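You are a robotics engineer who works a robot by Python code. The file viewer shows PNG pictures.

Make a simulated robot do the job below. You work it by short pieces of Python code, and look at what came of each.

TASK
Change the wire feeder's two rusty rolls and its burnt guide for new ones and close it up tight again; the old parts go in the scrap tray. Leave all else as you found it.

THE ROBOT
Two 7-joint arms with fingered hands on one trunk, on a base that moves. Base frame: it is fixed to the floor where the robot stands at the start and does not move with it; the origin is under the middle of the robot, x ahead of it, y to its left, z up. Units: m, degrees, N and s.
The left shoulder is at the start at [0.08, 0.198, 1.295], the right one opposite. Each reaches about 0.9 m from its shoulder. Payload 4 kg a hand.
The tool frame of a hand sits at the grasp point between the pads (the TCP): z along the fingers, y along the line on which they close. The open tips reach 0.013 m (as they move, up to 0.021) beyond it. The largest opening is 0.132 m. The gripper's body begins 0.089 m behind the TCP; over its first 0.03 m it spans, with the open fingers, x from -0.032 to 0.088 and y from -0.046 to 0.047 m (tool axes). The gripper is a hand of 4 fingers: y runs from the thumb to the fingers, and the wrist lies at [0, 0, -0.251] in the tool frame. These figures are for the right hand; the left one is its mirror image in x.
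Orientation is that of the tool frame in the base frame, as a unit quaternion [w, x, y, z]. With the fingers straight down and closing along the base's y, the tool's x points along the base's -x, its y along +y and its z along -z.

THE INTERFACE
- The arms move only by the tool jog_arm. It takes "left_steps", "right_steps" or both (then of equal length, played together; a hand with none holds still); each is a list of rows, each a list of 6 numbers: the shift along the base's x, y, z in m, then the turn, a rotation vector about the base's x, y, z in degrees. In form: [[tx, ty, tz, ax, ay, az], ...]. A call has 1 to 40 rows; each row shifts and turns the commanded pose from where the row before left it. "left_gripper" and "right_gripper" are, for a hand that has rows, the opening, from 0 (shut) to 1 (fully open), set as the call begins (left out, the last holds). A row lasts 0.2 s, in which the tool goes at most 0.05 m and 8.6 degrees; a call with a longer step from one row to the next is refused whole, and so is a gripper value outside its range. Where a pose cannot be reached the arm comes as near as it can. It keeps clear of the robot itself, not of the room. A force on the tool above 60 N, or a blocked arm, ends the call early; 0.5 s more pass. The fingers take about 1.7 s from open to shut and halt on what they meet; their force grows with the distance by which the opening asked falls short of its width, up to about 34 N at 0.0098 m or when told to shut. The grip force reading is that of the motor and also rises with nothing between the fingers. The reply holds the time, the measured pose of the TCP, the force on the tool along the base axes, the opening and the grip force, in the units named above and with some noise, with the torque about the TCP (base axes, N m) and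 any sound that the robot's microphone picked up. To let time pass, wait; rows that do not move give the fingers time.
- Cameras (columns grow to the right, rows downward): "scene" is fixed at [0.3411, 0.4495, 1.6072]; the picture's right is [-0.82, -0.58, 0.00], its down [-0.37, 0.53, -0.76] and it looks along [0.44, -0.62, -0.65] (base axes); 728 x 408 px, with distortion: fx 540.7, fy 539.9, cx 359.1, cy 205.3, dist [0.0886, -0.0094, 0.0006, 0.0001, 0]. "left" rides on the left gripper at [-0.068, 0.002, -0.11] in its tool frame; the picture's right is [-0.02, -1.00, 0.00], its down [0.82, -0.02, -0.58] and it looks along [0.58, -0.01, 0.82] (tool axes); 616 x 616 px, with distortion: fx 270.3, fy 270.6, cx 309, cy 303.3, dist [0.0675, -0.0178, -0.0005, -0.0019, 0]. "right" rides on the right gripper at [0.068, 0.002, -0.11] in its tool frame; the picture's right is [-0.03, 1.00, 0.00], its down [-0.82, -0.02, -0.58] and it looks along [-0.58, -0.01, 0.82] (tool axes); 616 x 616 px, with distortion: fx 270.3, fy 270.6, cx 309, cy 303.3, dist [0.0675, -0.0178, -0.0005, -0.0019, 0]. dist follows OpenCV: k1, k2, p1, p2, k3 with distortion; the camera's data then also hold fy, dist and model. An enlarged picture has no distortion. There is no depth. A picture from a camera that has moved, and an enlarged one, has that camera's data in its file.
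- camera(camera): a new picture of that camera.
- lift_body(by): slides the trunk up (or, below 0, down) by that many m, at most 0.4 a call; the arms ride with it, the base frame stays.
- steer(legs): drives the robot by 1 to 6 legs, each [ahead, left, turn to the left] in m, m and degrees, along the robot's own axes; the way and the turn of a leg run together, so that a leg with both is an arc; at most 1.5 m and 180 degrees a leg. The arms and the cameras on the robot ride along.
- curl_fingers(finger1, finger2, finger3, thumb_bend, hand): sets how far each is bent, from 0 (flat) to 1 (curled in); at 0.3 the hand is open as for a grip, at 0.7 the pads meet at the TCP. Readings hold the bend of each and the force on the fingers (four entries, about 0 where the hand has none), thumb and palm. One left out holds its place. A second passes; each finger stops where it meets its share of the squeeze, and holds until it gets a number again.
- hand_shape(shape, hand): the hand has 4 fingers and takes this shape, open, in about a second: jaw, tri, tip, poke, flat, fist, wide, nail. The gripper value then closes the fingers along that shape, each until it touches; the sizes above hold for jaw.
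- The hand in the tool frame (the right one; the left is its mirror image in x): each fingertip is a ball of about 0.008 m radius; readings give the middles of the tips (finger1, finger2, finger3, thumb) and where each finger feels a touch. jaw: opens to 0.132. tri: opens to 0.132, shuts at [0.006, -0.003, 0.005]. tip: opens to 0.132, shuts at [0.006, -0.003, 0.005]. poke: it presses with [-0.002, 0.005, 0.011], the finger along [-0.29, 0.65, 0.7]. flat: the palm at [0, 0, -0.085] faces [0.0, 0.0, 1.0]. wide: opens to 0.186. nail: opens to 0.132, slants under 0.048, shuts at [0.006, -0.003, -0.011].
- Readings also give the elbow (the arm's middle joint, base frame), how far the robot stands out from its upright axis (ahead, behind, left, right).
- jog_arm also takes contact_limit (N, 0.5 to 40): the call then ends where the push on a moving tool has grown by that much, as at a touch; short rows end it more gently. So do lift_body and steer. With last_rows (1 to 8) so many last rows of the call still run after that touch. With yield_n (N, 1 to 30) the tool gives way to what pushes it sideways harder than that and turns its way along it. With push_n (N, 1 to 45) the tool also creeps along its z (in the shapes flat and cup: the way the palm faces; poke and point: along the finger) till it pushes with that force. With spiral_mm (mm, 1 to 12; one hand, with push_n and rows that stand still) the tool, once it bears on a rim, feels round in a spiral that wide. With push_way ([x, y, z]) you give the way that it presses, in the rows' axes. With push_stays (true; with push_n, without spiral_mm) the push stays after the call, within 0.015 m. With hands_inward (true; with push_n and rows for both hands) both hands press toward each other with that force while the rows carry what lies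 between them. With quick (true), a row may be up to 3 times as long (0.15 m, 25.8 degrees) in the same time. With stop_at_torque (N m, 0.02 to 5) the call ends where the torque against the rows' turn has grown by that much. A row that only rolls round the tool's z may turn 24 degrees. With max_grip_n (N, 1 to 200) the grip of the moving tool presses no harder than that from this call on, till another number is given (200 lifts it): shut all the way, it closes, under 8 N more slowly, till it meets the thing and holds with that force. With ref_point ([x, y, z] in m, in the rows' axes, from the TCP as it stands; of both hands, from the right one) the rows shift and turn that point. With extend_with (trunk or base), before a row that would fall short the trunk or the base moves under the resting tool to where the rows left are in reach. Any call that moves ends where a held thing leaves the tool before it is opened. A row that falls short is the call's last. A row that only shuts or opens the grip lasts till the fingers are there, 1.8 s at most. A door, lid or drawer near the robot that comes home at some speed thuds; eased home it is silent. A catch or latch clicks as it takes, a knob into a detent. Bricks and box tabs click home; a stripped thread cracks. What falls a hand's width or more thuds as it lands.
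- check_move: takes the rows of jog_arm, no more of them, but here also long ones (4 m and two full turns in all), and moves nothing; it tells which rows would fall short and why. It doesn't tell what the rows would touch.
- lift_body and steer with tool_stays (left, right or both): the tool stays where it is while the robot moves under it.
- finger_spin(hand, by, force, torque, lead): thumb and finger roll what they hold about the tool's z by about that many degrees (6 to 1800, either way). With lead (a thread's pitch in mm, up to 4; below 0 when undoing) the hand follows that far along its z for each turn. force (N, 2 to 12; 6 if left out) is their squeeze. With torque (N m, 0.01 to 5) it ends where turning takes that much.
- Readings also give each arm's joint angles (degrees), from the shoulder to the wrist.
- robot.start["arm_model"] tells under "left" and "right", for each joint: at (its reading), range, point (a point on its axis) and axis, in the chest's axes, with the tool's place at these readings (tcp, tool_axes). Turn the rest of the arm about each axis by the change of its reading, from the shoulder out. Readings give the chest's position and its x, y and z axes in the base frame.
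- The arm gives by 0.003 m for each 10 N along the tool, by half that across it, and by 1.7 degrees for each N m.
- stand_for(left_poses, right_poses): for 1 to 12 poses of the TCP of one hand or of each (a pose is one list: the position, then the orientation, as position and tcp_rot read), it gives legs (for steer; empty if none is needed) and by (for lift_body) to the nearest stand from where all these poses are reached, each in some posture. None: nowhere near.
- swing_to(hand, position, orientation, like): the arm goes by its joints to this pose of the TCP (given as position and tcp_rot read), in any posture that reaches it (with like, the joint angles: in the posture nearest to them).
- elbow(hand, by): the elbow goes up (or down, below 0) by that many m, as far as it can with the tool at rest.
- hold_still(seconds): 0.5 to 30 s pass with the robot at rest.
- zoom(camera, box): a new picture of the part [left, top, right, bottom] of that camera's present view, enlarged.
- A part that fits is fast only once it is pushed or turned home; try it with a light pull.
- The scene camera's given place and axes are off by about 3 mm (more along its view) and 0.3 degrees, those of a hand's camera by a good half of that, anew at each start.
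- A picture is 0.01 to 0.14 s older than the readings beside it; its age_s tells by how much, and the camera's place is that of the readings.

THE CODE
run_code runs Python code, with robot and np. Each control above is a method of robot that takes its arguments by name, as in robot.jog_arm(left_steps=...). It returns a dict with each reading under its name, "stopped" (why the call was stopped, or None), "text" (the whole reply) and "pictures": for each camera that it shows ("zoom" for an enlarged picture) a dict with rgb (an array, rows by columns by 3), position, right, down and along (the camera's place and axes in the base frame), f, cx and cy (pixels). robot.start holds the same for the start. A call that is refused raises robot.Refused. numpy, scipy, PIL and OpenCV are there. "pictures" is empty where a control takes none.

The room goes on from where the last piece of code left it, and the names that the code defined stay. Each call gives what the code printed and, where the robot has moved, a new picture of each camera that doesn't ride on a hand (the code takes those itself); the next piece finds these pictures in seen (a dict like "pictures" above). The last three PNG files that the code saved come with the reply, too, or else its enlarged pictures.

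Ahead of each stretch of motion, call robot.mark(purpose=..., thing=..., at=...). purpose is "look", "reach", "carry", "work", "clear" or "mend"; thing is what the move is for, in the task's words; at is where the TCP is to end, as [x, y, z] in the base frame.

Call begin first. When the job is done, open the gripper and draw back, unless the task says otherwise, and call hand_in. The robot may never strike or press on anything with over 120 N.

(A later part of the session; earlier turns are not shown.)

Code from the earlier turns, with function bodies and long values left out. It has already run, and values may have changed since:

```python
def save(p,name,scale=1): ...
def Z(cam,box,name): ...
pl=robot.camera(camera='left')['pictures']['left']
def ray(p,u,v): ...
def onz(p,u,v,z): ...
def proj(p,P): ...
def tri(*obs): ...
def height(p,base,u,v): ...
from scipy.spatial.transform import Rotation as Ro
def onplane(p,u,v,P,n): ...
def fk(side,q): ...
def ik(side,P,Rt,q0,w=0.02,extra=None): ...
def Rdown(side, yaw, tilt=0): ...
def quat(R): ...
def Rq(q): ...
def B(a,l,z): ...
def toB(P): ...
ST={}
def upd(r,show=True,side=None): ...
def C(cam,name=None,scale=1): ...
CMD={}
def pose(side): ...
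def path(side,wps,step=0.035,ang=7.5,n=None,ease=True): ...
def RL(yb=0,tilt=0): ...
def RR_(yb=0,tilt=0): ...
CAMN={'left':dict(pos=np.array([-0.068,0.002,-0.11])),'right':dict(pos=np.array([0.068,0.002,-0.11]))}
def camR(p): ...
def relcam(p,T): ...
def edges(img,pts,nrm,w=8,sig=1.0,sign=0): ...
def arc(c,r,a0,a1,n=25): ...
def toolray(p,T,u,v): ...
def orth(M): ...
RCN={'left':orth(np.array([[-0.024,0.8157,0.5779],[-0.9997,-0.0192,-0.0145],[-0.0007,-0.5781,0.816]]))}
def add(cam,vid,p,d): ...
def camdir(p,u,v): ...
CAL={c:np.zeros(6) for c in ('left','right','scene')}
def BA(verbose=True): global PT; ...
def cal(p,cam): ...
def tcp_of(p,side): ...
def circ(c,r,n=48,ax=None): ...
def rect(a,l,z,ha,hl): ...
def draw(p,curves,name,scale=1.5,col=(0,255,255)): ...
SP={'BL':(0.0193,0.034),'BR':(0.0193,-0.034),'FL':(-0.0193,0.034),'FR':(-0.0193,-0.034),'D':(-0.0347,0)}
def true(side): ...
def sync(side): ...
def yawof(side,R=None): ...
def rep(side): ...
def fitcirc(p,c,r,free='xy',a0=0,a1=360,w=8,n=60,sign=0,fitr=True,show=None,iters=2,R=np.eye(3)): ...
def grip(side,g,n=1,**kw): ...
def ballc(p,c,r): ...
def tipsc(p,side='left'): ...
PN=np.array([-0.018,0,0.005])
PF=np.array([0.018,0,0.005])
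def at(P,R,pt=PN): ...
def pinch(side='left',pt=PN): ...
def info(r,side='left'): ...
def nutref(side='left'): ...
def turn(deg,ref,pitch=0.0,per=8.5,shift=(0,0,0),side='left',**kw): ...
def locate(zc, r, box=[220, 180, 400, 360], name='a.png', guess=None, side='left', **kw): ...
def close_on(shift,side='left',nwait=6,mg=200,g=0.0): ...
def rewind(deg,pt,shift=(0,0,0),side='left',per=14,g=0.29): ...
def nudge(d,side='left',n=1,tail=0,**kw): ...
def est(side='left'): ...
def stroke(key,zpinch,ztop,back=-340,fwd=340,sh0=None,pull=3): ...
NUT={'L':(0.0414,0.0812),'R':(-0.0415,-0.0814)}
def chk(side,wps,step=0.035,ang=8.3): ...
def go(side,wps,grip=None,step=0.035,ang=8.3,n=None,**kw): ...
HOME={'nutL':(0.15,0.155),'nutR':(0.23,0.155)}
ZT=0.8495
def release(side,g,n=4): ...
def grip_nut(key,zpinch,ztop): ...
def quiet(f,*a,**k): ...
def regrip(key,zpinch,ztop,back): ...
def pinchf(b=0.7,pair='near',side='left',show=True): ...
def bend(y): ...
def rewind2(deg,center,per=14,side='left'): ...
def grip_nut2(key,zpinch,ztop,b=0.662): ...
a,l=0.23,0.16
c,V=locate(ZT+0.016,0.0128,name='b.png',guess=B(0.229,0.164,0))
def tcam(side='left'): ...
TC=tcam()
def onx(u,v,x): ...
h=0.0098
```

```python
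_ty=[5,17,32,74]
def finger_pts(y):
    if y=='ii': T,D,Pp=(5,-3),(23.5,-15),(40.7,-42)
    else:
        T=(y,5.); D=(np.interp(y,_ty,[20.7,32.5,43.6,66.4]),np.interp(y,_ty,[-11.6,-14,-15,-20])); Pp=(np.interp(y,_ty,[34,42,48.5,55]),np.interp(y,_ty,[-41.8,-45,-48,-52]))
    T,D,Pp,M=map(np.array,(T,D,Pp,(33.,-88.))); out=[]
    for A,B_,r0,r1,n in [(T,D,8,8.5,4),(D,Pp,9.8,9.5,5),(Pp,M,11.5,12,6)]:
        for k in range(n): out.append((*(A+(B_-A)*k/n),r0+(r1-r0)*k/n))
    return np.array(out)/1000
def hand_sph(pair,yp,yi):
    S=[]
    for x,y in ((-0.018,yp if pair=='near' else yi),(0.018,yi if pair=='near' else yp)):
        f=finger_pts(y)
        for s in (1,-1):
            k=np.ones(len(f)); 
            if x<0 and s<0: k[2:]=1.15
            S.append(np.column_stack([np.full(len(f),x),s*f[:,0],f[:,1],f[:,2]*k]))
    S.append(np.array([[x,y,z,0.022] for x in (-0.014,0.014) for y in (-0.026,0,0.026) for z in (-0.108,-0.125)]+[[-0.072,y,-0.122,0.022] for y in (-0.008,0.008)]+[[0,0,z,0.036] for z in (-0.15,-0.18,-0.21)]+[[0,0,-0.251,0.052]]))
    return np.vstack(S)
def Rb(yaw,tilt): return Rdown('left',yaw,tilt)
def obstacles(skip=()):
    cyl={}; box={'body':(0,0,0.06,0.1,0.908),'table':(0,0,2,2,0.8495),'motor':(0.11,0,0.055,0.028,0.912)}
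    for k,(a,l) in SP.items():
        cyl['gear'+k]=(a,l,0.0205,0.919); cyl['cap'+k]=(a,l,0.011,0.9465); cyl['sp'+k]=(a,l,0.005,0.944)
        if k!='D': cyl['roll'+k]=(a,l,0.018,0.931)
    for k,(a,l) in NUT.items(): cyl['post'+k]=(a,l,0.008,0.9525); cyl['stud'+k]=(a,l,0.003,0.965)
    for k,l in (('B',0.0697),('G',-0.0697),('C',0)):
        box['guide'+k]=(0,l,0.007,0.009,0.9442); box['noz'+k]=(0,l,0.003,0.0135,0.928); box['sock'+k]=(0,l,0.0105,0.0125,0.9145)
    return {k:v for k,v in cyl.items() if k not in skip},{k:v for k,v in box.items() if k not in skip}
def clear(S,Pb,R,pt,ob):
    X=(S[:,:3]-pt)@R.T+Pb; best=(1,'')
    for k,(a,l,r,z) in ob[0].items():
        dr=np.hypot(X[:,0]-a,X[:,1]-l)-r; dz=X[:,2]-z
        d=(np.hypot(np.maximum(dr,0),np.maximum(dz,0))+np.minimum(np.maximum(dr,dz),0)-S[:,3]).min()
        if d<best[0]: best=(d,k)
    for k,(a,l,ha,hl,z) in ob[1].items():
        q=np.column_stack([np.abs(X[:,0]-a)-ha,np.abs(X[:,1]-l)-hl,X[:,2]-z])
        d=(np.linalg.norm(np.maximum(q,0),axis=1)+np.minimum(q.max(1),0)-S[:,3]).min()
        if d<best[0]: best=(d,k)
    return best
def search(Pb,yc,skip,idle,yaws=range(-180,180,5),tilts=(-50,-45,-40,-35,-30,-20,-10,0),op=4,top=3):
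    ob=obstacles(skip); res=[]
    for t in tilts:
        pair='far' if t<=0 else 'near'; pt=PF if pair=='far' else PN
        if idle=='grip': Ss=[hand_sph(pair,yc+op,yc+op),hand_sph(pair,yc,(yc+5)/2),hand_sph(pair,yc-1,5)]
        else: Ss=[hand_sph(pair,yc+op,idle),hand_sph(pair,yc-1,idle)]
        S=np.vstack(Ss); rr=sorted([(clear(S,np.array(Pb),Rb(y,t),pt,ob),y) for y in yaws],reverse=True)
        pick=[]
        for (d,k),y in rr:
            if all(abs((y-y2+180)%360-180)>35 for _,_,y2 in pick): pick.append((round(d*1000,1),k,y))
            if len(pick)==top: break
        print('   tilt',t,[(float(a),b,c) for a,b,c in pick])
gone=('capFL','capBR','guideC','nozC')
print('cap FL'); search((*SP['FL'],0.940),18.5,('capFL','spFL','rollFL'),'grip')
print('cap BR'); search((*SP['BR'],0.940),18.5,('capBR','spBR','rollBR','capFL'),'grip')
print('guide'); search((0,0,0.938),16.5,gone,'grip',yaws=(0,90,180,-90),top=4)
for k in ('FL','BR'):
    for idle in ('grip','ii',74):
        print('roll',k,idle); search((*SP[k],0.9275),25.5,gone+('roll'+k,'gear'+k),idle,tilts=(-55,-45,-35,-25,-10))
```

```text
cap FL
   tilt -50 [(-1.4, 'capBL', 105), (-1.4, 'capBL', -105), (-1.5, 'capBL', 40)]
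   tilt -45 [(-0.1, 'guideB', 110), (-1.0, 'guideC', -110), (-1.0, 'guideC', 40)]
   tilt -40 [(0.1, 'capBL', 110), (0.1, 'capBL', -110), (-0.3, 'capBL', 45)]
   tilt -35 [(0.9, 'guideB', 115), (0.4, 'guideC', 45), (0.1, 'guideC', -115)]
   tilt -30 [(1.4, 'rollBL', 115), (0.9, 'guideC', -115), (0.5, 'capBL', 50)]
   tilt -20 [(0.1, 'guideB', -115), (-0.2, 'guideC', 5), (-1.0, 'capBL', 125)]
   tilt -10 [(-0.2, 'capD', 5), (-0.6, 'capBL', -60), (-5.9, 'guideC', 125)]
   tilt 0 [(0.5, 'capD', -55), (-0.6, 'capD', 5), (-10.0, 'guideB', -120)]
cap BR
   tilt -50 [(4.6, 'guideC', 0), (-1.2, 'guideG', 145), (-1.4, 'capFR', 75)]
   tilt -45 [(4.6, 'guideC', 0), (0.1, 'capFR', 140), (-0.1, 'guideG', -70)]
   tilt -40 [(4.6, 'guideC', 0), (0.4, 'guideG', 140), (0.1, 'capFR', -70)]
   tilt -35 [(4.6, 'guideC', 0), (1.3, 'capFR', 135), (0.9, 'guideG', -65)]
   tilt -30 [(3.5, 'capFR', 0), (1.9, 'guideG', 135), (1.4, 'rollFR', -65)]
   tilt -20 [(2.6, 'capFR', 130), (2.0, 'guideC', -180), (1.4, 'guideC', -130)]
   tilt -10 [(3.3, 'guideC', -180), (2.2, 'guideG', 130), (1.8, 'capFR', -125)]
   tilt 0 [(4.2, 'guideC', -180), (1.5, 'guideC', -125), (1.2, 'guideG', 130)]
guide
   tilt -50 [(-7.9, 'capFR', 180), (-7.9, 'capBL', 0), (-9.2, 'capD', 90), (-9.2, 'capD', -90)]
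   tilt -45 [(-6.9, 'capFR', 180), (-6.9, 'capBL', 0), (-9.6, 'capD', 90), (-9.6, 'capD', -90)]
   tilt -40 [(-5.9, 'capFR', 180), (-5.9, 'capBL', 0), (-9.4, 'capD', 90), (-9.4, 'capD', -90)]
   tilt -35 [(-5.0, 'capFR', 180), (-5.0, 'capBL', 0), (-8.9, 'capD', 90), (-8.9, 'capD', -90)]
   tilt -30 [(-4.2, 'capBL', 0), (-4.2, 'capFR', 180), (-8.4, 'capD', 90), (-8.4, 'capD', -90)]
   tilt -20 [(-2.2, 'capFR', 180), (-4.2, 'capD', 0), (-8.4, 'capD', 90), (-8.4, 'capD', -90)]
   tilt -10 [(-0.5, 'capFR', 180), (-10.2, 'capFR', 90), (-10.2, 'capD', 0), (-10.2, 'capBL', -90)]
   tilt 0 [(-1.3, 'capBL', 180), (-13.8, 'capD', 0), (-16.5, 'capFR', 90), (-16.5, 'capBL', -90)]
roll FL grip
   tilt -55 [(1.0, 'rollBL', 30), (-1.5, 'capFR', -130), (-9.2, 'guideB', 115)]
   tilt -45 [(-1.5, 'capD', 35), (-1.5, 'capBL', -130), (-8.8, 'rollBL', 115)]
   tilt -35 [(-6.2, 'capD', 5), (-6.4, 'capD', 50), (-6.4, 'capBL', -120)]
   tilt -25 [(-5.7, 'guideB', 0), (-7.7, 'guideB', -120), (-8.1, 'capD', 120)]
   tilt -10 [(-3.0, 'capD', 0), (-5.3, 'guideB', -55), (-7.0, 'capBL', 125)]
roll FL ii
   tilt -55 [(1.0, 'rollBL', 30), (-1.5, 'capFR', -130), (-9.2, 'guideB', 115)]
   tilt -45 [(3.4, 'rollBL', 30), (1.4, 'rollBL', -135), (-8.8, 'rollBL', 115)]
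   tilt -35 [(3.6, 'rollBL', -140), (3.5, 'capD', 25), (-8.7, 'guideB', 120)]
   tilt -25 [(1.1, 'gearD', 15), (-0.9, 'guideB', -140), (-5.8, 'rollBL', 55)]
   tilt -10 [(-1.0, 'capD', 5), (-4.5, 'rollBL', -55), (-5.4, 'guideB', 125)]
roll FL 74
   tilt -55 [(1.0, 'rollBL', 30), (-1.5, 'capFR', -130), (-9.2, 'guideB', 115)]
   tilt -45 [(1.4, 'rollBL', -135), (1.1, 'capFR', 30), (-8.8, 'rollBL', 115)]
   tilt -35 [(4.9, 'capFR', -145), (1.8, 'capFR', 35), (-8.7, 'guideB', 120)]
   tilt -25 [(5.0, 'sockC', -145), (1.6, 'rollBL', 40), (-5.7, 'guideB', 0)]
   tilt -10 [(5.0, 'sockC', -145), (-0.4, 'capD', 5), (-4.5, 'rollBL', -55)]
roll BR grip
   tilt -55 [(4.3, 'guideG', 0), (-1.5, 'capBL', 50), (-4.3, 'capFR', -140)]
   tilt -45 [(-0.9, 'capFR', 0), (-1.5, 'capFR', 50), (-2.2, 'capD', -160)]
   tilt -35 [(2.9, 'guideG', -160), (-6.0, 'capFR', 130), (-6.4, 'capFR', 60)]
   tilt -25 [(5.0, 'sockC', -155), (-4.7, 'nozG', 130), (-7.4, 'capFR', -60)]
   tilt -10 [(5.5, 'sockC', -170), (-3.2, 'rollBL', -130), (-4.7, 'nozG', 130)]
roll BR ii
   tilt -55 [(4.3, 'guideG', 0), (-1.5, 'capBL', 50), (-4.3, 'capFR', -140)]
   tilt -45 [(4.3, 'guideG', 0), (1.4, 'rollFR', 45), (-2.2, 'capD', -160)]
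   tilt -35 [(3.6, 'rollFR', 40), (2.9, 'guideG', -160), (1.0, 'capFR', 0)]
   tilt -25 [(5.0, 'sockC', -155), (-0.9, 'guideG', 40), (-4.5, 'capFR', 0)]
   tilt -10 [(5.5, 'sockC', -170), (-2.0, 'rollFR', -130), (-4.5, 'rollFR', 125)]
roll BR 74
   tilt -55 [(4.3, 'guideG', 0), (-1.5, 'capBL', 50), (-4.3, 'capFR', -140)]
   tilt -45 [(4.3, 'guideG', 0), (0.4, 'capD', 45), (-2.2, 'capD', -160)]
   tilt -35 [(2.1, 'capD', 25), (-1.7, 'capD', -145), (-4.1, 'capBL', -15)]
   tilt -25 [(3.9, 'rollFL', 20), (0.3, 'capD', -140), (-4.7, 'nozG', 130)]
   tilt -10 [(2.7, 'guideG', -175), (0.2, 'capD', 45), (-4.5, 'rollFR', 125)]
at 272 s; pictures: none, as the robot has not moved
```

```python
T1=(-35,-30,-25,-20,-15,-10,-5,0)
print('cap FL, guide in'); search((*SP['FL'],0.9415),18,('capFL','spFL','rollFL','capBR'),'grip',op=3.5,tilts=T1)
print('cap FL, guide out'); search((*SP['FL'],0.9415),18,('capFL','spFL','rollFL','capBR','guideC','nozC'),'grip',op=3.5,tilts=T1)
print('cap BR, guide in'); search((*SP['BR'],0.9415),18,('capBR','spBR','rollBR'),'grip',op=3.5,tilts=T1)
for idle in ('grip',5,'ii',74):
    print('guide, caps off',idle); search((0,0,0.9398),16,gone,idle,yaws=(0,180),top=2,op=3.5,tilts=(-25,-20,-15,-10,-5,0))
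print('guide, FL on'); search((0,0,0.9398),16,('capBR','guideC','nozC'),'grip',yaws=(0,180),top=2,op=3.5,tilts=(-25,-20,-15,-10,-5,0))
for idle in (5,'ii',74):
    print('rollFL',idle); search((*SP['FL'],0.9275),25,gone+('rollFL','gearFL'),idle,tilts=(-40,-35,-30,-25,-20),op=4)
```

```text
cap FL, guide in
   tilt -35 [(2.2, 'capBL', 115), (1.2, 'guideC', -115), (1.2, 'guideC', 45)]
   tilt -30 [(2.1, 'capBL', 115), (2.0, 'guideC', -115), (1.4, 'capBL', 50)]
   tilt -25 [(2.5, 'guideB', 120), (2.2, 'capBL', 50), (1.7, 'capBL', -115)]
   tilt -20 [(1.6, 'guideB', -120), (0.6, 'capBL', 125), (0.5, 'guideC', 5)]
   tilt -15 [(1.0, 'guideC', 5), (-0.5, 'capBL', -60), (-1.4, 'guideC', 125)]
   tilt -10 [(1.0, 'capD', 5), (0.3, 'capBL', -60), (-4.4, 'guideC', 125)]
   tilt -5 [(1.0, 'capBL', -60), (0.1, 'capD', 5), (-7.6, 'guideC', 130)]
   tilt 0 [(1.2, 'capD', -55), (0.1, 'capD', 5), (-10.0, 'guideB', -120)]
cap FL, guide out
   tilt -35 [(7.6, 'capD', 30), (7.6, 'capBL', -140), (2.2, 'capBL', 115)]
   tilt -30 [(5.0, 'capD', 40), (5.0, 'capBL', -130), (2.1, 'capBL', 115)]
   tilt -25 [(3.5, 'rollBL', -120), (2.9, 'capD', 10), (2.5, 'guideB', 120)]
   tilt -20 [(2.2, 'capD', 5), (1.6, 'guideB', -120), (0.6, 'capBL', 125)]
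   tilt -15 [(1.8, 'capD', 5), (-0.5, 'capBL', -60), (-1.3, 'capBL', 125)]
   tilt -10 [(1.0, 'capD', 5), (0.3, 'capBL', -60), (-2.1, 'capBL', 125)]
   tilt -5 [(1.0, 'capBL', -60), (0.1, 'capD', 5), (-3.3, 'capBL', 125)]
   tilt 0 [(1.2, 'capD', -55), (0.1, 'capD', 5), (-3.8, 'capBL', 125)]
cap BR, guide in
   tilt -35 [(4.8, 'guideC', 0), (2.2, 'capFR', 135), (2.2, 'capFR', -65)]
   tilt -30 [(4.8, 'guideC', 0), (2.6, 'guideG', 135), (2.1, 'capFR', -65)]
   tilt -25 [(2.5, 'guideG', -60), (2.4, 'guideG', 135), (2.2, 'capFR', 5)]
   tilt -20 [(3.0, 'capFR', 130), (2.7, 'guideC', -180), (2.2, 'guideC', -130)]
   tilt -15 [(3.6, 'guideG', 130), (3.1, 'guideC', -180), (1.9, 'guideC', -130)]
   tilt -10 [(3.5, 'guideC', -180), (3.3, 'guideG', 130), (2.4, 'capFR', -125)]
   tilt -5 [(3.9, 'guideC', -180), (3.2, 'capFR', 125), (3.0, 'guideC', -125)]
   tilt 0 [(4.4, 'guideC', -180), (2.7, 'guideC', -125), (2.6, 'guideG', 130)]
guide, caps off grip
   tilt -25 [(-2.1, 'capBL', 0), (-2.1, 'capFR', 180)]
   tilt -20 [(-1.3, 'capFR', 180), (-2.4, 'capD', 0)]
   tilt -15 [(-0.6, 'capFR', 180), (-5.4, 'capD', 0)]
   tilt -10 [(0.2, 'capFR', 180), (-8.4, 'capD', 0)]
   tilt -5 [(0.4, 'capBL', 180), (-11.6, 'capD', 0)]
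   tilt 0 [(-0.6, 'capBL', 180), (-13.8, 'capD', 0)]
guide, caps off 5
   tilt -25 [(-2.1, 'capBL', 0), (-2.1, 'capFR', 180)]
   tilt -20 [(-1.3, 'capFR', 180), (-2.4, 'capD', 0)]
   tilt -15 [(-0.6, 'capFR', 180), (-5.4, 'capD', 0)]
   tilt -10 [(0.2, 'capFR', 180), (-8.4, 'capD', 0)]
   tilt -5 [(1.0, 'capFR', 180), (-11.6, 'capD', 0)]
   tilt 0 [(1.7, 'capBL', 180), (-13.8, 'capD', 0)]
guide, caps off ii
   tilt -25 [(-2.1, 'capBL', 0), (-2.1, 'capFR', 180)]
   tilt -20 [(-1.3, 'capBL', 0), (-1.3, 'capFR', 180)]
   tilt -15 [(-0.6, 'capBL', 0), (-0.6, 'capFR', 180)]
   tilt -10 [(0.2, 'capFR', 180), (-0.6, 'capD', 0)]
   tilt -5 [(1.0, 'capFR', 180), (-3.6, 'capD', 0)]
   tilt 0 [(1.7, 'capBL', 180), (-6.7, 'capD', 0)]
guide, caps off 74
   tilt -25 [(-2.2, 'postR', 0), (-3.8, 'postL', 180)]
   tilt -20 [(-3.6, 'postR', 0), (-5.6, 'postL', 180)]
   tilt -15 [(-4.3, 'postR', 0), (-6.2, 'postL', 180)]
   tilt -10 [(-4.8, 'postR', 0), (-6.7, 'postL', 180)]
   tilt -5 [(-5.0, 'postR', 0), (-6.9, 'postL', 180)]
   tilt 0 [(-5.1, 'postR', 0), (-7.0, 'postL', 180)]
guide, FL on
   tilt -25 [(-2.1, 'capBL', 0), (-2.1, 'capFR', 180)]
   tilt -20 [(-1.3, 'capFR', 180), (-2.4, 'capD', 0)]
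   tilt -15 [(-0.6, 'capFR', 180), (-5.4, 'capD', 0)]
   tilt -10 [(0.2, 'capFR', 180), (-8.4, 'capD', 0)]
   tilt -5 [(0.4, 'capBL', 180), (-11.6, 'capD', 0)]
   tilt 0 [(-0.6, 'capBL', 180), (-13.8, 'capD', 0)]
rollFL 5
   tilt -40 [(0.8, 'guideB', 20), (0.2, 'guideB', -140), (-8.6, 'rollBL', 115)]
   tilt -35 [(0.3, 'capD', 20), (-2.3, 'capBL', -145), (-8.6, 'rollBL', 115)]
   tilt -30 [(-0.1, 'capD', 15), (-4.6, 'capBL', -145), (-8.3, 'guideB', 120)]
   tilt -25 [(0.3, 'capD', 10), (-5.9, 'capBL', -145), (-7.3, 'guideB', 120)]
   tilt -20 [(-0.7, 'guideB', 5), (-6.2, 'rollBL', 120), (-7.2, 'capD', -55)]
rollFL ii
   tilt -40 [(3.9, 'rollBL', 30), (3.6, 'rollBL', -140), (-8.6, 'rollBL', 115)]
   tilt -35 [(3.6, 'rollBL', -140), (3.5, 'capD', 25), (-8.6, 'rollBL', 115)]
   tilt -30 [(2.2, 'gearD', 20), (1.6, 'capBL', -140), (-8.3, 'guideB', 120)]
   tilt -25 [(1.1, 'gearD', 15), (-0.9, 'guideB', -140), (-5.8, 'rollBL', 55)]
   tilt -20 [(0.5, 'gearD', 10), (-3.7, 'guideB', -140), (-6.2, 'rollBL', 120)]
rollFL 74
   tilt -40 [(3.6, 'rollBL', -140), (1.4, 'rollBL', 35), (-8.6, 'rollBL', 115)]
   tilt -35 [(5.0, 'sockC', -145), (1.8, 'capFR', 35), (-8.6, 'rollBL', 115)]
   tilt -30 [(5.0, 'sockC', -145), (0.9, 'capFR', 35), (-8.3, 'guideB', 120)]
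   tilt -25 [(5.0, 'sockC', -145), (1.5, 'rollBL', 40), (-5.7, 'guideB', 0)]
   tilt -20 [(5.0, 'sockC', -145), (1.0, 'rollBR', 40), (-4.0, 'guideB', 0)]
at 272 s; pictures: none, as the robot has not moved
```

```python
def go2(wl,wr,gl=None,gr=None,step=0.03,**kw):
    n=max(len(path('left',wl,step,8.3)[0]),len(path('right',wr,step,8.3)[0]))
    rl,el=path('left',wl,step,8.3,n=n); rr,er=path('right',wr,step,8.3,n=n)
    t=robot.check_move(left_steps=rl,right_steps=rr)['text'].split('\n')
    if 'every row is in reach' not in t[0]: raise RuntimeError(t)
    a=dict(left_steps=rl,right_steps=rr)
    if gl is not None: a['left_gripper']=gl
    if gr is not None: a['right_gripper']=gr
    r=upd(robot.jog_arm(**a,**kw))
    if r['stopped']: sync('left'); sync('right')
    else: CMD['left']=el; CMD['right']=er
    return r
CMD['left']=est('left'); CMD['right']=est('right')
P,R=CMD['left']
robot.mark(purpose='reach',thing="the wire feeder's cover",at=list(B(0,0,0.972)))
go2([(P+[0,0,0.035],R),(B(0.235,0.13,0.96),RL(-50)),(B(0.2,0.10,1.0),RL(-110))],
    [(B(-0.03,-0.05,1.04),RR_(83)),(B(0,0,1.003),RR_(90))],gl=0.36,gr=0.33)
rep('right')
cur=[rect(0,0,0.9555,0.058,0.098),rect(0,0,0.9755,0.007,0.025),circ(B(-0.0415,-0.0814,0.965),0.003),circ(B(0.0414,0.0812,0.965),0.003)]+[circ(B(*SP[k],0.9462),0.0105) for k in SP]
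WC0=C('right'); draw(cal(WC0,'right'),cur,'a.png')
WC1=Z('right',[220,190,400,370],'b.png'); draw(cal(WC1,'right'),cur,'b.png')
```

```text
t 275.7 stopped: None base [0.4872, 0.08, -54.4] chest z 1.4163
  left pos [ 0.9881 -0.1332  1.0002] B [0.2015 0.0998 1.0002] zax [ 0.  0. -1.] F [0.7, -0.7, 0.3] T [-0.01, -0.02, -0.02] w 0.0474 gf 0.1 q [12.5, -16.2, 62.1, 67.7, 61.9, -150.2, -107.1]
  right pos [ 0.7725 -0.193   1.0036] B [0.0006 0.0013 1.0036] zax [-0.0003 -0.0028 -1.    ] F [-0.5, -0.4, -0.3] T [-0.01, -0.04, 0.02] w 0.0429 gf 0.1 q [-41.6, -13.8, 65.2, 60.3, 121.4, 145.8, -60.4]
  true right B [0.0014 0.0007 1.0019] yaw 89.66 z [-0.0037 -0.0028 -1.    ] cmd err mm [ 1.4885  0.4708 -1.1404] [-0.1616  0.2112 -0.3442]
at 276 s; pictures: scene, a.png, b.png
```

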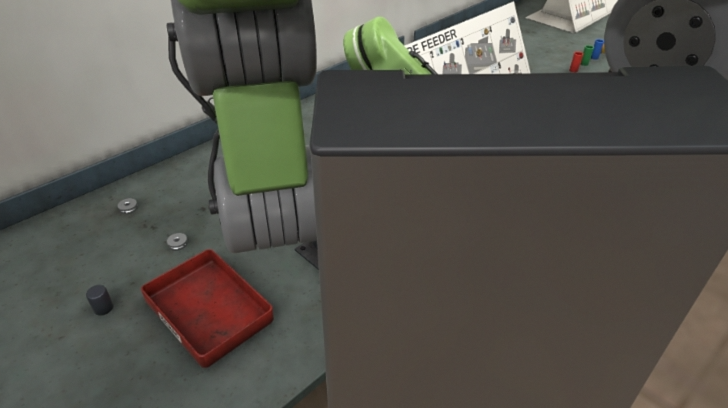

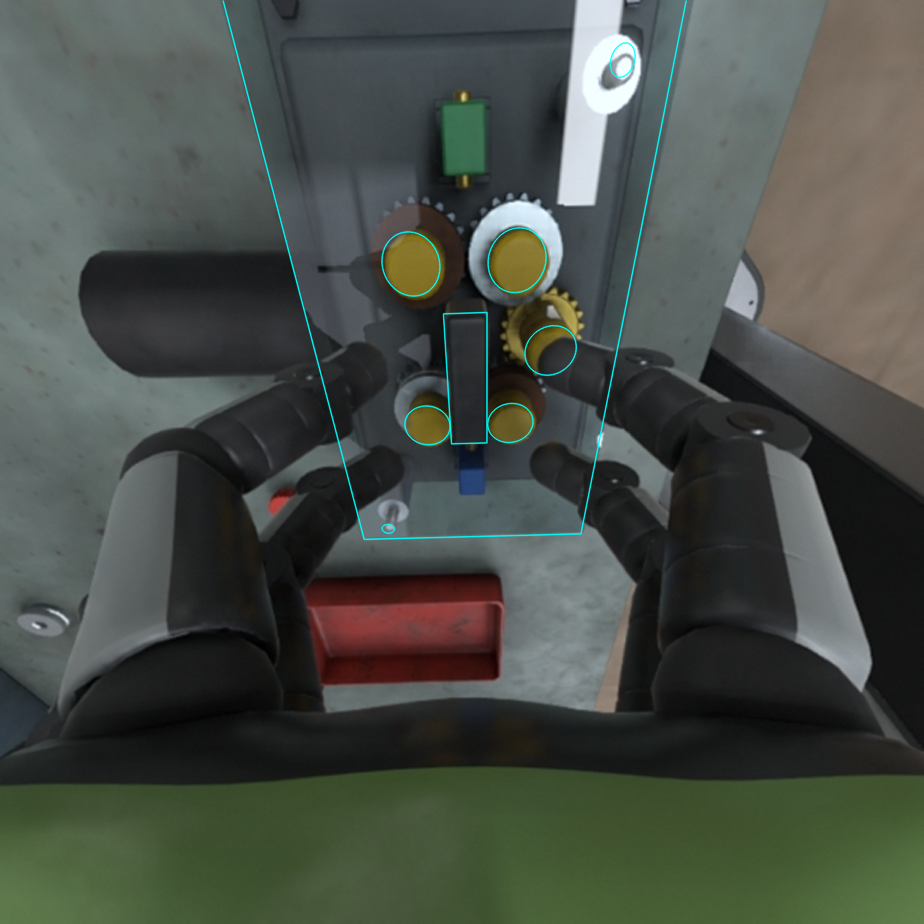

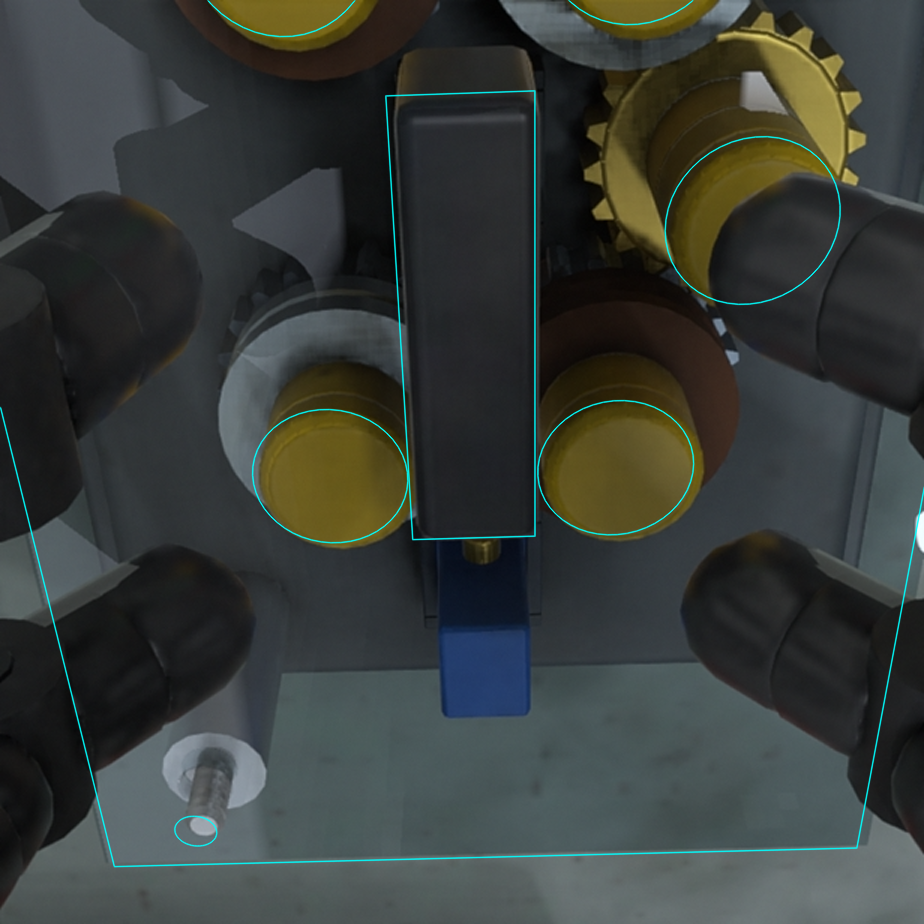

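```python
go('right',[(B(-0.0012,0.0004,0.9725),RR_(90.3))],step=0.012,grip=0.25)
rep('right')
r=close_on((0,0,0),side='right',nwait=9,mg=25)
rep('right')
COV_POSE=est('right'); COV_CMD=CMD['right']
CR0=C('right','a.png',1.5)
CR1=Z('right',[400,20,520,140],'b.png')
CR2=Z('right',[200,340,300,440],'c.png')
print(toB(COV_POSE[0]))
```

```text
t 277.0 stopped: None base [0.4872, 0.08, -54.4] chest z 1.4109
  right pos [ 0.7727 -0.191   0.971 ] B [0.0004 0.0033 0.971 ] zax [-0.0031 -0.0026 -1.    ] F [0.9, 0.1, 1.2] T [-0.02, 0.01, -0.04] w 0.0324 gf 0.1 q [-41.8, -12.6, 58.2, 63.9, 124.8, 141.5, -57.4]
  >> ["right joints allow a turn about the tool's z of: [240.0, -130.0]", 'stops so far: 1, the hardest at 65 N']
  true right B [-0.0001  0.0023  0.9724] yaw 90.18 z [-0.0039 -0.0013 -1.    ] cmd err mm [ 1.4701  1.6519 -0.1432] [-0.0769  0.2211 -0.1216]
t 279.7 stopped: None base [0.4872, 0.08, -54.4] chest z 1.4108
  right pos [ 0.7726 -0.1911  0.9706] B [0.0003 0.0032 0.9706] zax [-0.0031 -0.0026 -1.    ] F [0.4, 0.4, 0.2] T [0.01, 0.04, 0.0] w 0.0106 gf 24.8 q [-41.8, -12.6, 58.2, 64.0, 124.8, 141.4, -57.3]
  w 0.0106 gf 24.8 ff [22.9, 22.5, 22.4, 0.0, 22.8, 0.1] bend [0.68, 0.68, 0.68, 0.67] meanF [0.0, 0.09, 0.2] F [0.4, 0.4, 0.2] T [0.01, 0.04, 0.0]
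  tips [[0.0179, 0.0119, 0.0046], [-0.0187, 0.012, 0.0041], [-0.0177, -0.0116, 0.0049], [0.0182, -0.0124, 0.005]] touch [[0.0172, 0.0068, 0.0048], [-0.0184, 0.0072, 0.0058], [-0.0192, -0.0077, 0.0042], [0.0176, -0.0072, 0.005]]
  true right B [-0.0001  0.0022  0.9719] yaw 90.19 z [-0.0041 -0.0012 -1.    ] cmd err mm [ 1.4335  1.5664 -0.639 ] [-0.071   0.2321 -0.1082]
[0.0001 0.0027 0.9712]
at 280 s; pictures: scene, a.png, b.png, c.png
```

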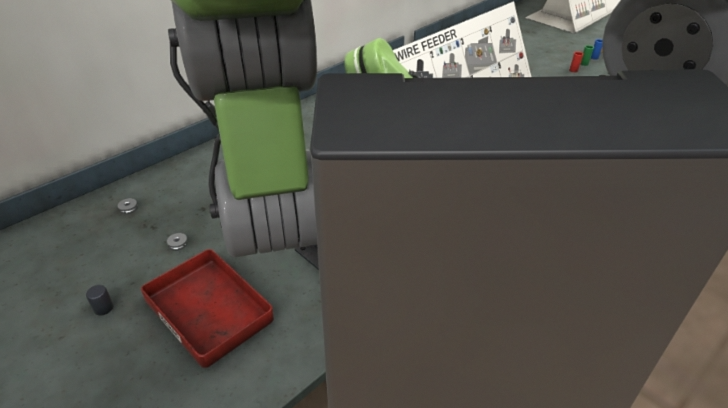

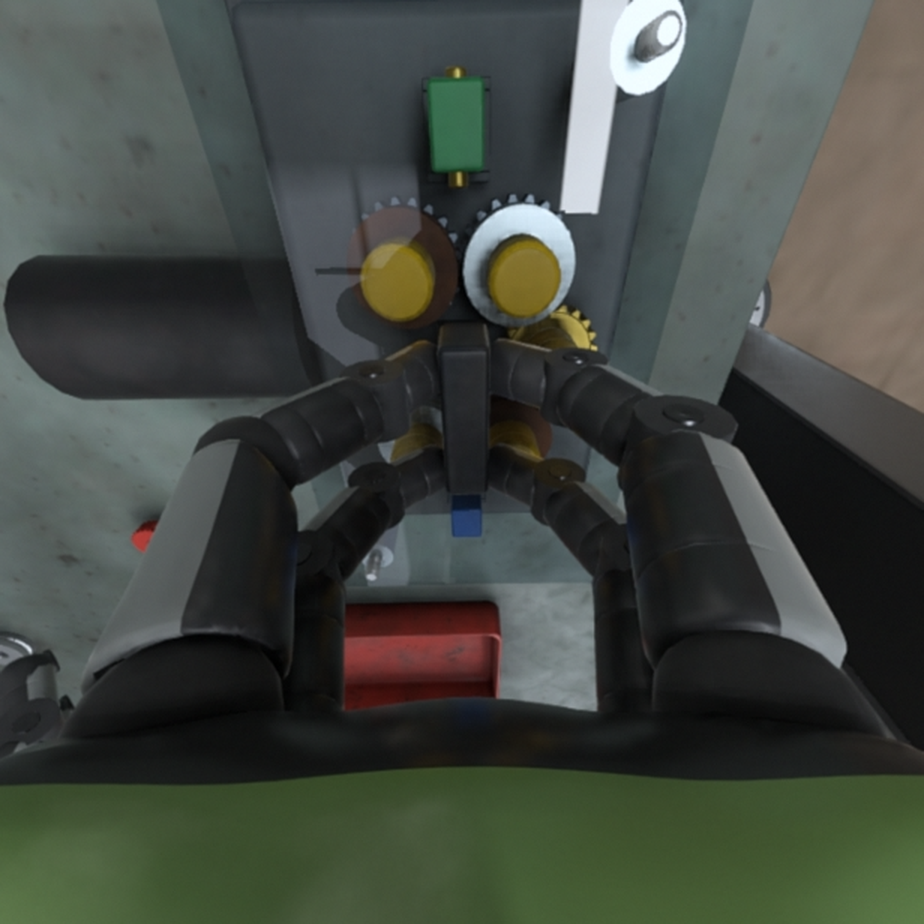

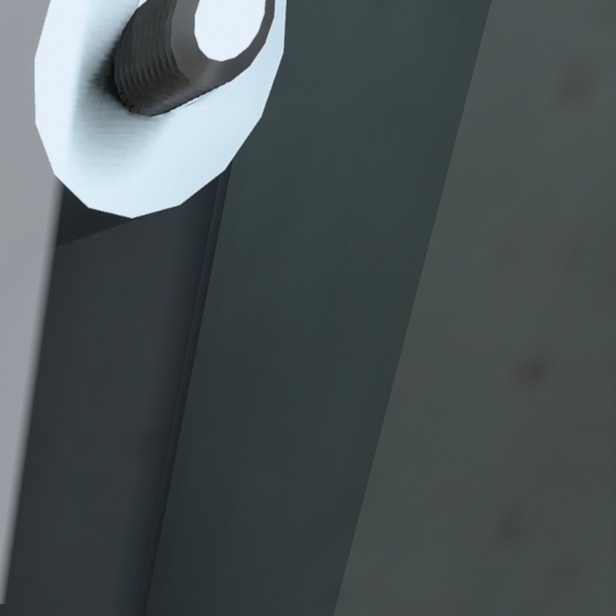

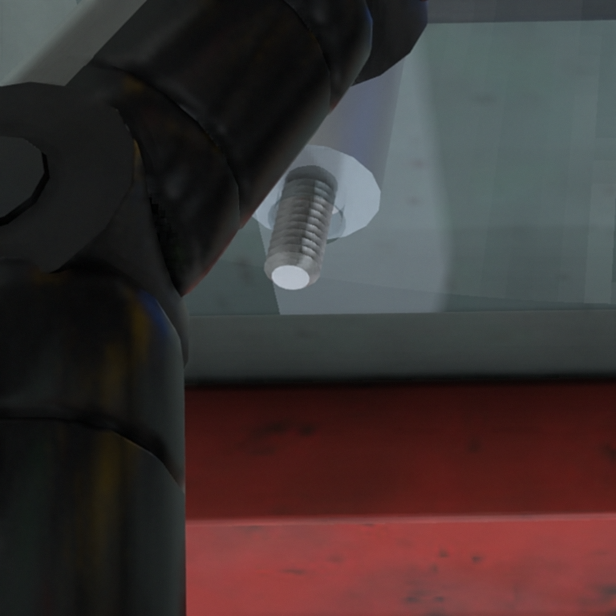

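```python
BOXN=[385,0,485,100]; BOXF=[200,340,300,440]
CR1=Z('right',BOXN,'a.png')
robot.mark(purpose='carry',thing="the wire feeder's cover",at=list(B(-0.13,-0.22,1.05)))
r=nudge((0,0,0.018),side='right',n=5,contact_limit=8); info(r,'right')
CU1=Z('right',BOXN,'b.png'); CU2=Z('right',BOXF,'c.png'); CU0=C('right'); COV_UP=est('right'); print(toB(COV_UP[0]))
```

```text
t 281.2 stopped: None base [0.4872, 0.08, -54.4] chest z 1.4109
  right pos [ 0.7711 -0.1912  0.99  ] B [-0.0011  0.0028  0.99  ] zax [-0.0044 -0.001  -1.    ] F [0.0, 0.9, -1.5] T [0.01, -0.02, 0.0] w 0.0106 gf 25.0 q [-41.7, -13.8, 62.7, 62.7, 121.7, 145.5, -60.6]
  >> ["right joints allow a turn about the tool's z of: [240.0, -120.0]", 'stops so far: 1, the hardest at 65 N']
  w 0.0106 gf 25.0 ff [22.9, 22.5, 22.6, 0.0, 22.8, 0.1] bend [0.68, 0.68, 0.68, 0.67] meanF None F [0.0, 0.9, -1.5] T [0.01, -0.02, 0.0]
  tips [[0.0179, 0.0119, 0.0046], [-0.0187, 0.012, 0.0041], [-0.0177, -0.0116, 0.0049], [0.0181, -0.0117, 0.0038]] touch [[0.0179, 0.007, 0.006], [-0.0177, 0.0072, 0.0051], [-0.018, -0.0073, 0.005], [0.0177, -0.0073, 0.0044]]
[-0.0009  0.0026  0.9897]
at 281 s; pictures: scene, a.png, b.png, c.png
```

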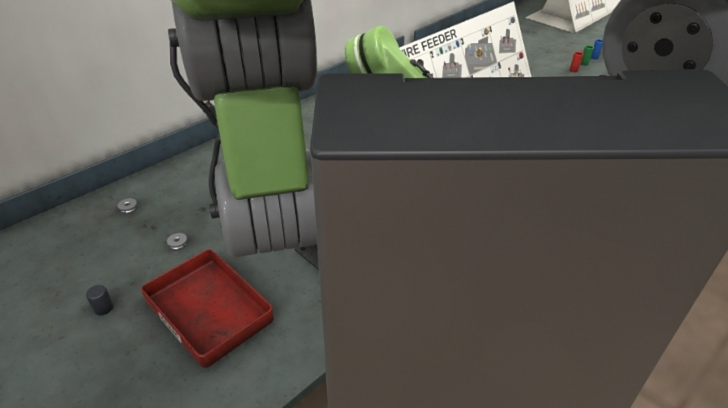

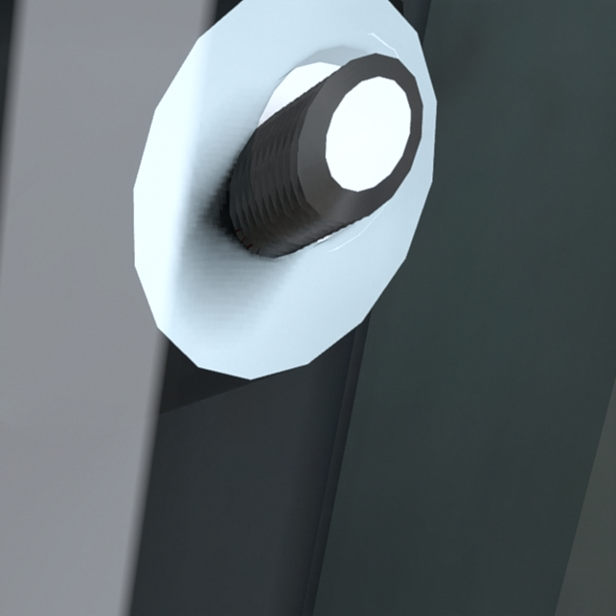

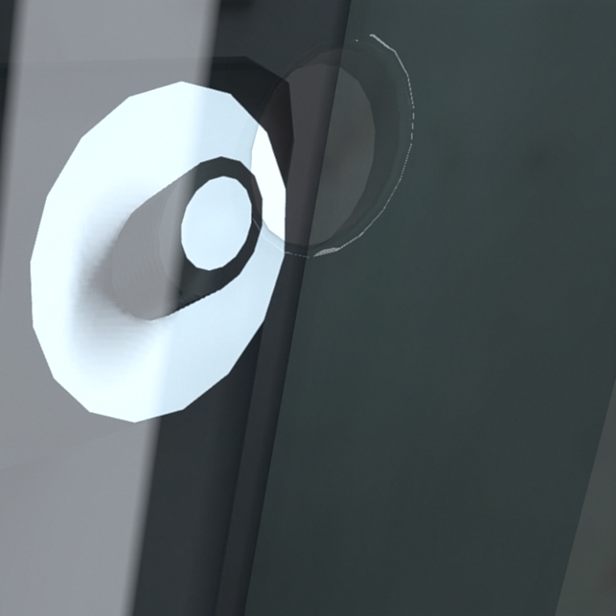

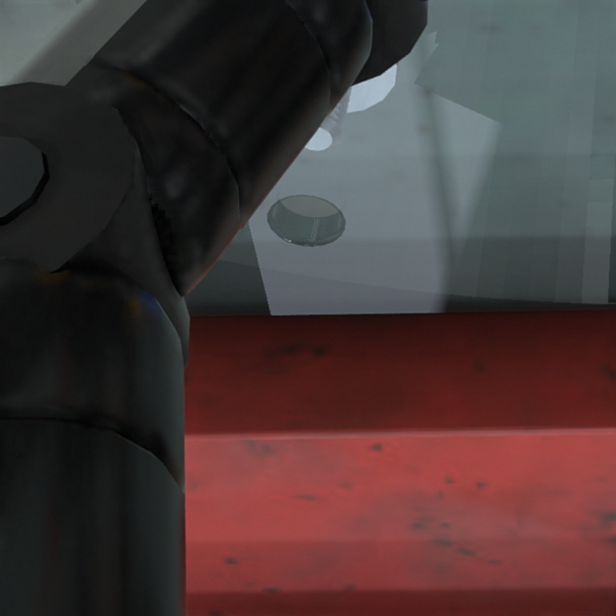

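```python
SP={'BL':(0.0193,0.034),'BR':(0.0193,-0.034),'FL':(-0.0193,0.034),'FR':(-0.0193,-0.034),'D':(-0.0347,0)}
CMD['left']=est('left'); CMD['right']=est('right')
def atF(a,l,z,yaw,tilt): return at(B(a,l,z),RL(yaw,tilt),PF)
robot.mark(purpose='reach',thing='cap of the back rusty roll',at=list(atF(*SP['BR'],0.9415,-180,-10)[0]))
go2([atF(0.13,0.06,1.0,-140,-4),atF(0.05,-0.01,0.995,-172,-9),atF(*SP['BR'],0.968,-180,-10)],
    [(B(-0.02,-0.04,1.025),RR_(86)),(B(-0.125,-0.215,1.06),RR_(59))],gl=0.2)
rep('left')
def model(keys=('BL','BR','FL','FR','D')):
    cur=[circ(B(*SP[k],0.9455),0.0106) for k in keys]+[circ(B(*SP[k],0.931),0.018) for k in keys if k!='D']
    cur+=[rect(0,l,0.9442,0.007,0.009) for l in (0.0697,0,-0.0697)]
    return cur
La=C('left'); draw(cal(La,'left'),model(),'a.png')
V=Z('left',[210,170,410,370],'b.png'); draw(cal(V,'left'),model(),'b.png')
C('right','c.png',1.5);
```

```text
t 284.4 stopped: None base [0.4872, 0.08, -54.4] chest z 1.4167
  left pos [ 0.801  -0.2347  0.9738] B [ 0.0363 -0.0344  0.9738] zax [ 0.1707 -0.036  -0.9847] F [0.1, 0.2, 0.3] T [0.0, -0.02, 0.01] w 0.0269 gf 0.1 q [-25.3, -16.1, 45.4, 85.7, 46.9, -143.8, -148.0]
  right pos [ 0.6059 -0.3868  1.0622] B [-0.1275 -0.2198  1.0622] zax [ 0.0038  0.0061 -1.    ] F [0.7, -0.6, -2.0] T [0.0, -0.03, 0.01] w 0.0106 gf 25.4 q [-3.6, -29.6, 87.0, 59.2, 111.8, 157.9, -77.8]
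  true left B [ 0.0371 -0.0345  0.9741] yaw 179.92 z [ 0.1715 -0.035  -0.9846] cmd err mm [ 0.8348 -0.7023 -1.9479] [-0.1549 -0.0521 -0.1091]
at 284 s; pictures: scene, a.png, b.png, c.png
```

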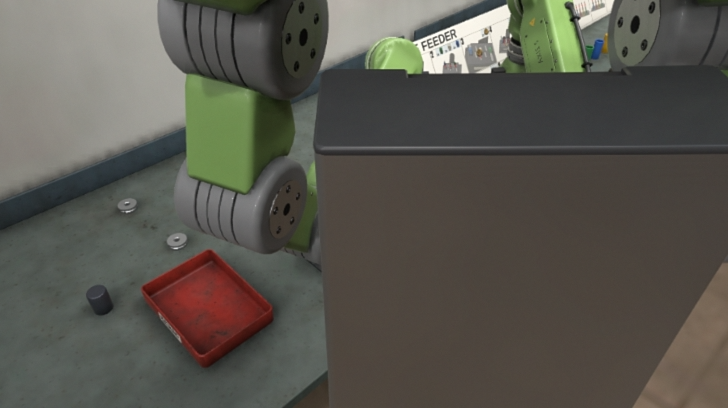

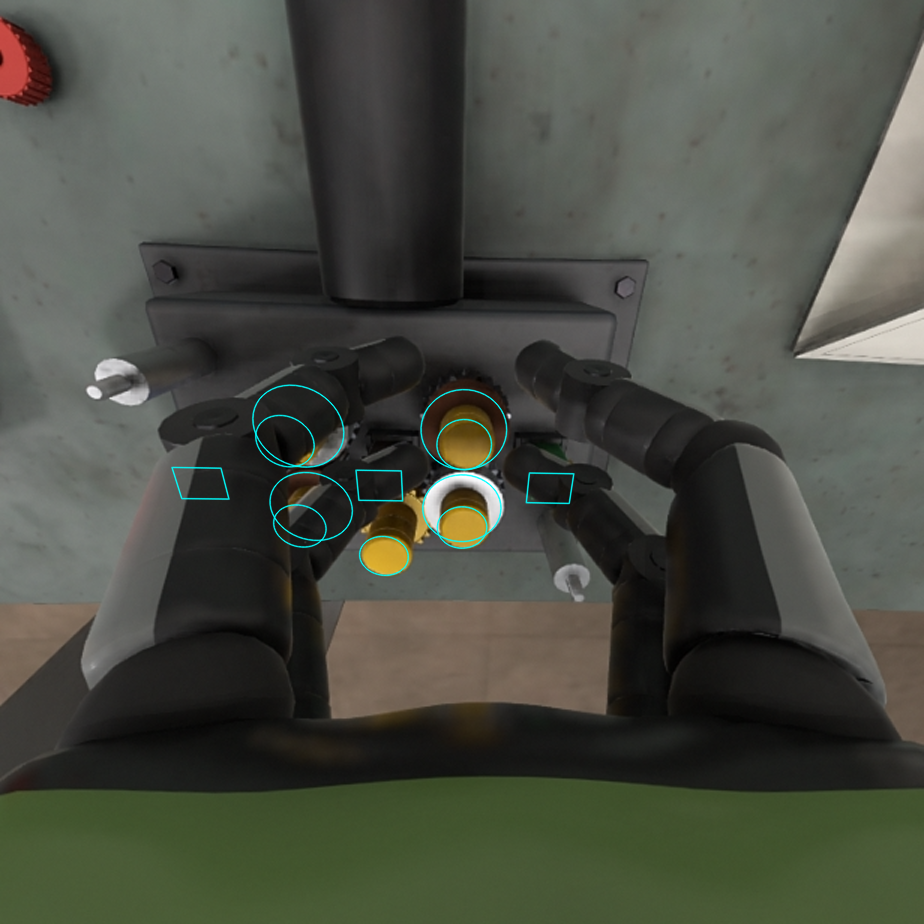

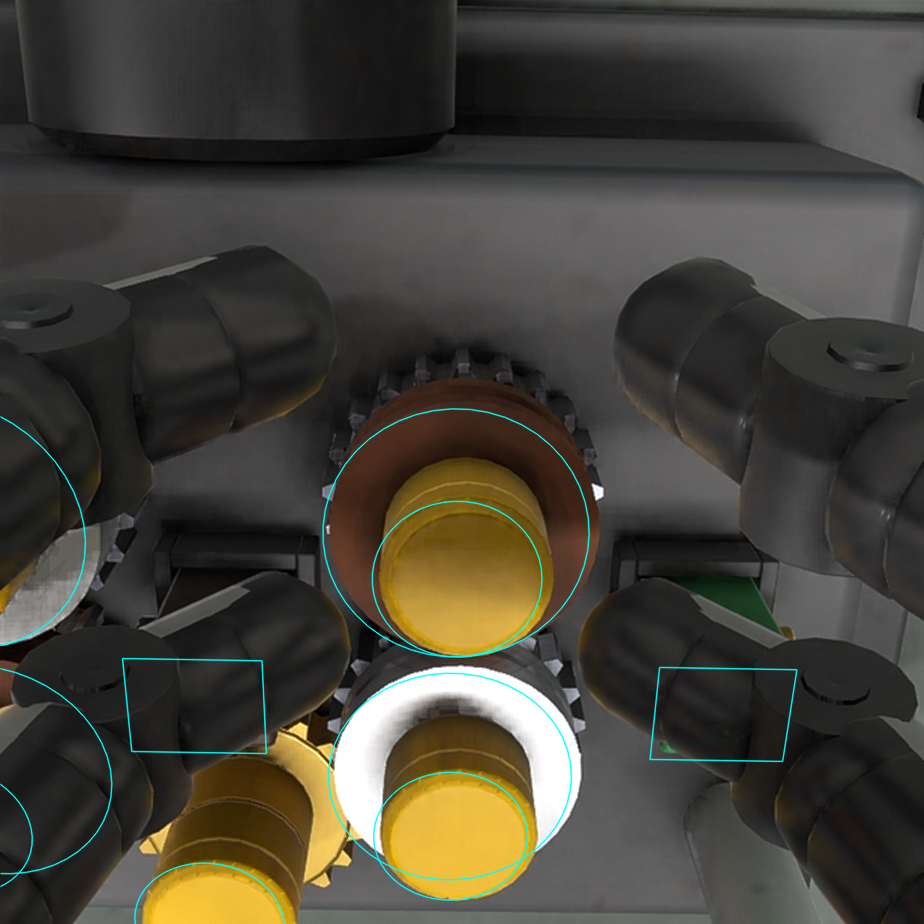

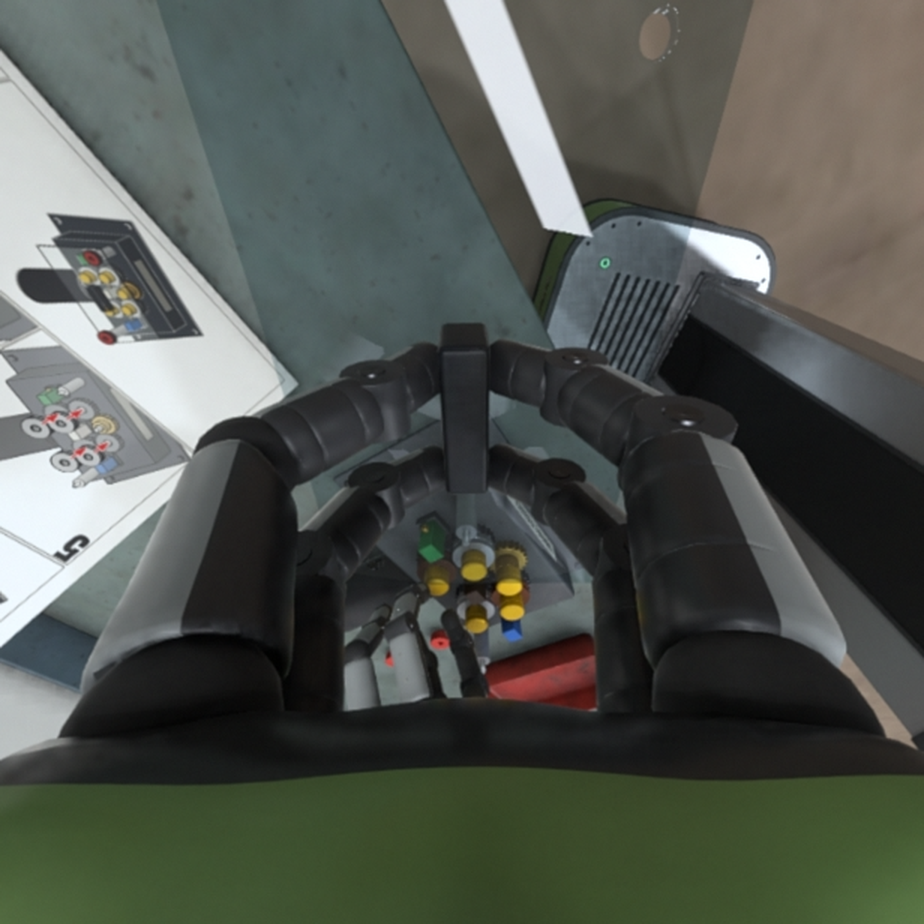

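```python
def see(guess,r,box=None,name='a.png',side='left',span=170,**kw):
    p0=cal(C(side),side); u,v=proj(p0,guess)[0]
    if box is None:
        u=int(np.clip(u,span/2,616-span/2)); v=int(np.clip(v,span/2,616-span/2)); box=[u-span//2,v-span//2,u+span//2,v+span//2]
    V=Z(side,box,name); Vc=cal(V,side)
    kw.setdefault('w',14); kw.setdefault('iters',3)
    c,rr,res,e=fitcirc(Vc,guess,r,**kw)
    draw(Vc,[circ(c,rr)],name); P,R=tcp_of(V,side)
    print('  circle B',toB(c),'r %.4f res %.5f'%(rr,res),' minus far pinch (B axes)',toB(c)-toB(P+R@PF))
    return c,P,R,V
def aim(c,P,R,z,pt=PF,side='left'):
    # base shift that brings the pinch onto the axis c, at height z
    d=c-(P+R@pt); Pe,Re=est(side); d[2]=z-(Pe+Re@pt)[2]; return d
c,P,R,V=see(B(*SP['BR'],0.931),0.018,a0=-130,a1=110)
d=aim(c,P,R,0.941); print(d)
nudge(d,n=4,contact_limit=6)
c,P,R,V=see(B(*SP['BR'],0.9455),0.0106,name='b.png'); print(toB(pinch(pt=PF)))
```

```text
circle B [ 0.0201 -0.0351  0.931 ] r 0.0182 res 0.00007  minus far pinch (B axes) [-0.0002 -0.0006 -0.035 ]
[-0.0003 -0.0006 -0.0249]
t 285.8 stopped: None base [0.4872, 0.08, -54.4] chest z 1.4167
  left pos [ 0.8012 -0.2351  0.9538] B [ 0.0365 -0.0348  0.9538] zax [ 0.1709 -0.034  -0.9847] F [-0.6, 0.7, -0.2] T [-0.01, -0.05, 0.04] w 0.0269 gf 0.0 q [-25.3, -14.8, 40.9, 85.9, 42.8, -138.1, -151.8]
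  >> ["left joints allow a turn about the tool's z of: [20.0, -340.0]", 'stops so far: 1, the hardest at 65 N']
  circle B [ 0.0197 -0.0348  0.9455] r 0.0110 res 0.00050  minus far pinch (B axes) [-0.0007  0.0014  0.003 ]
[ 0.0204 -0.0362  0.9425]
at 286 s; pictures: scene, a.png, b.png
```

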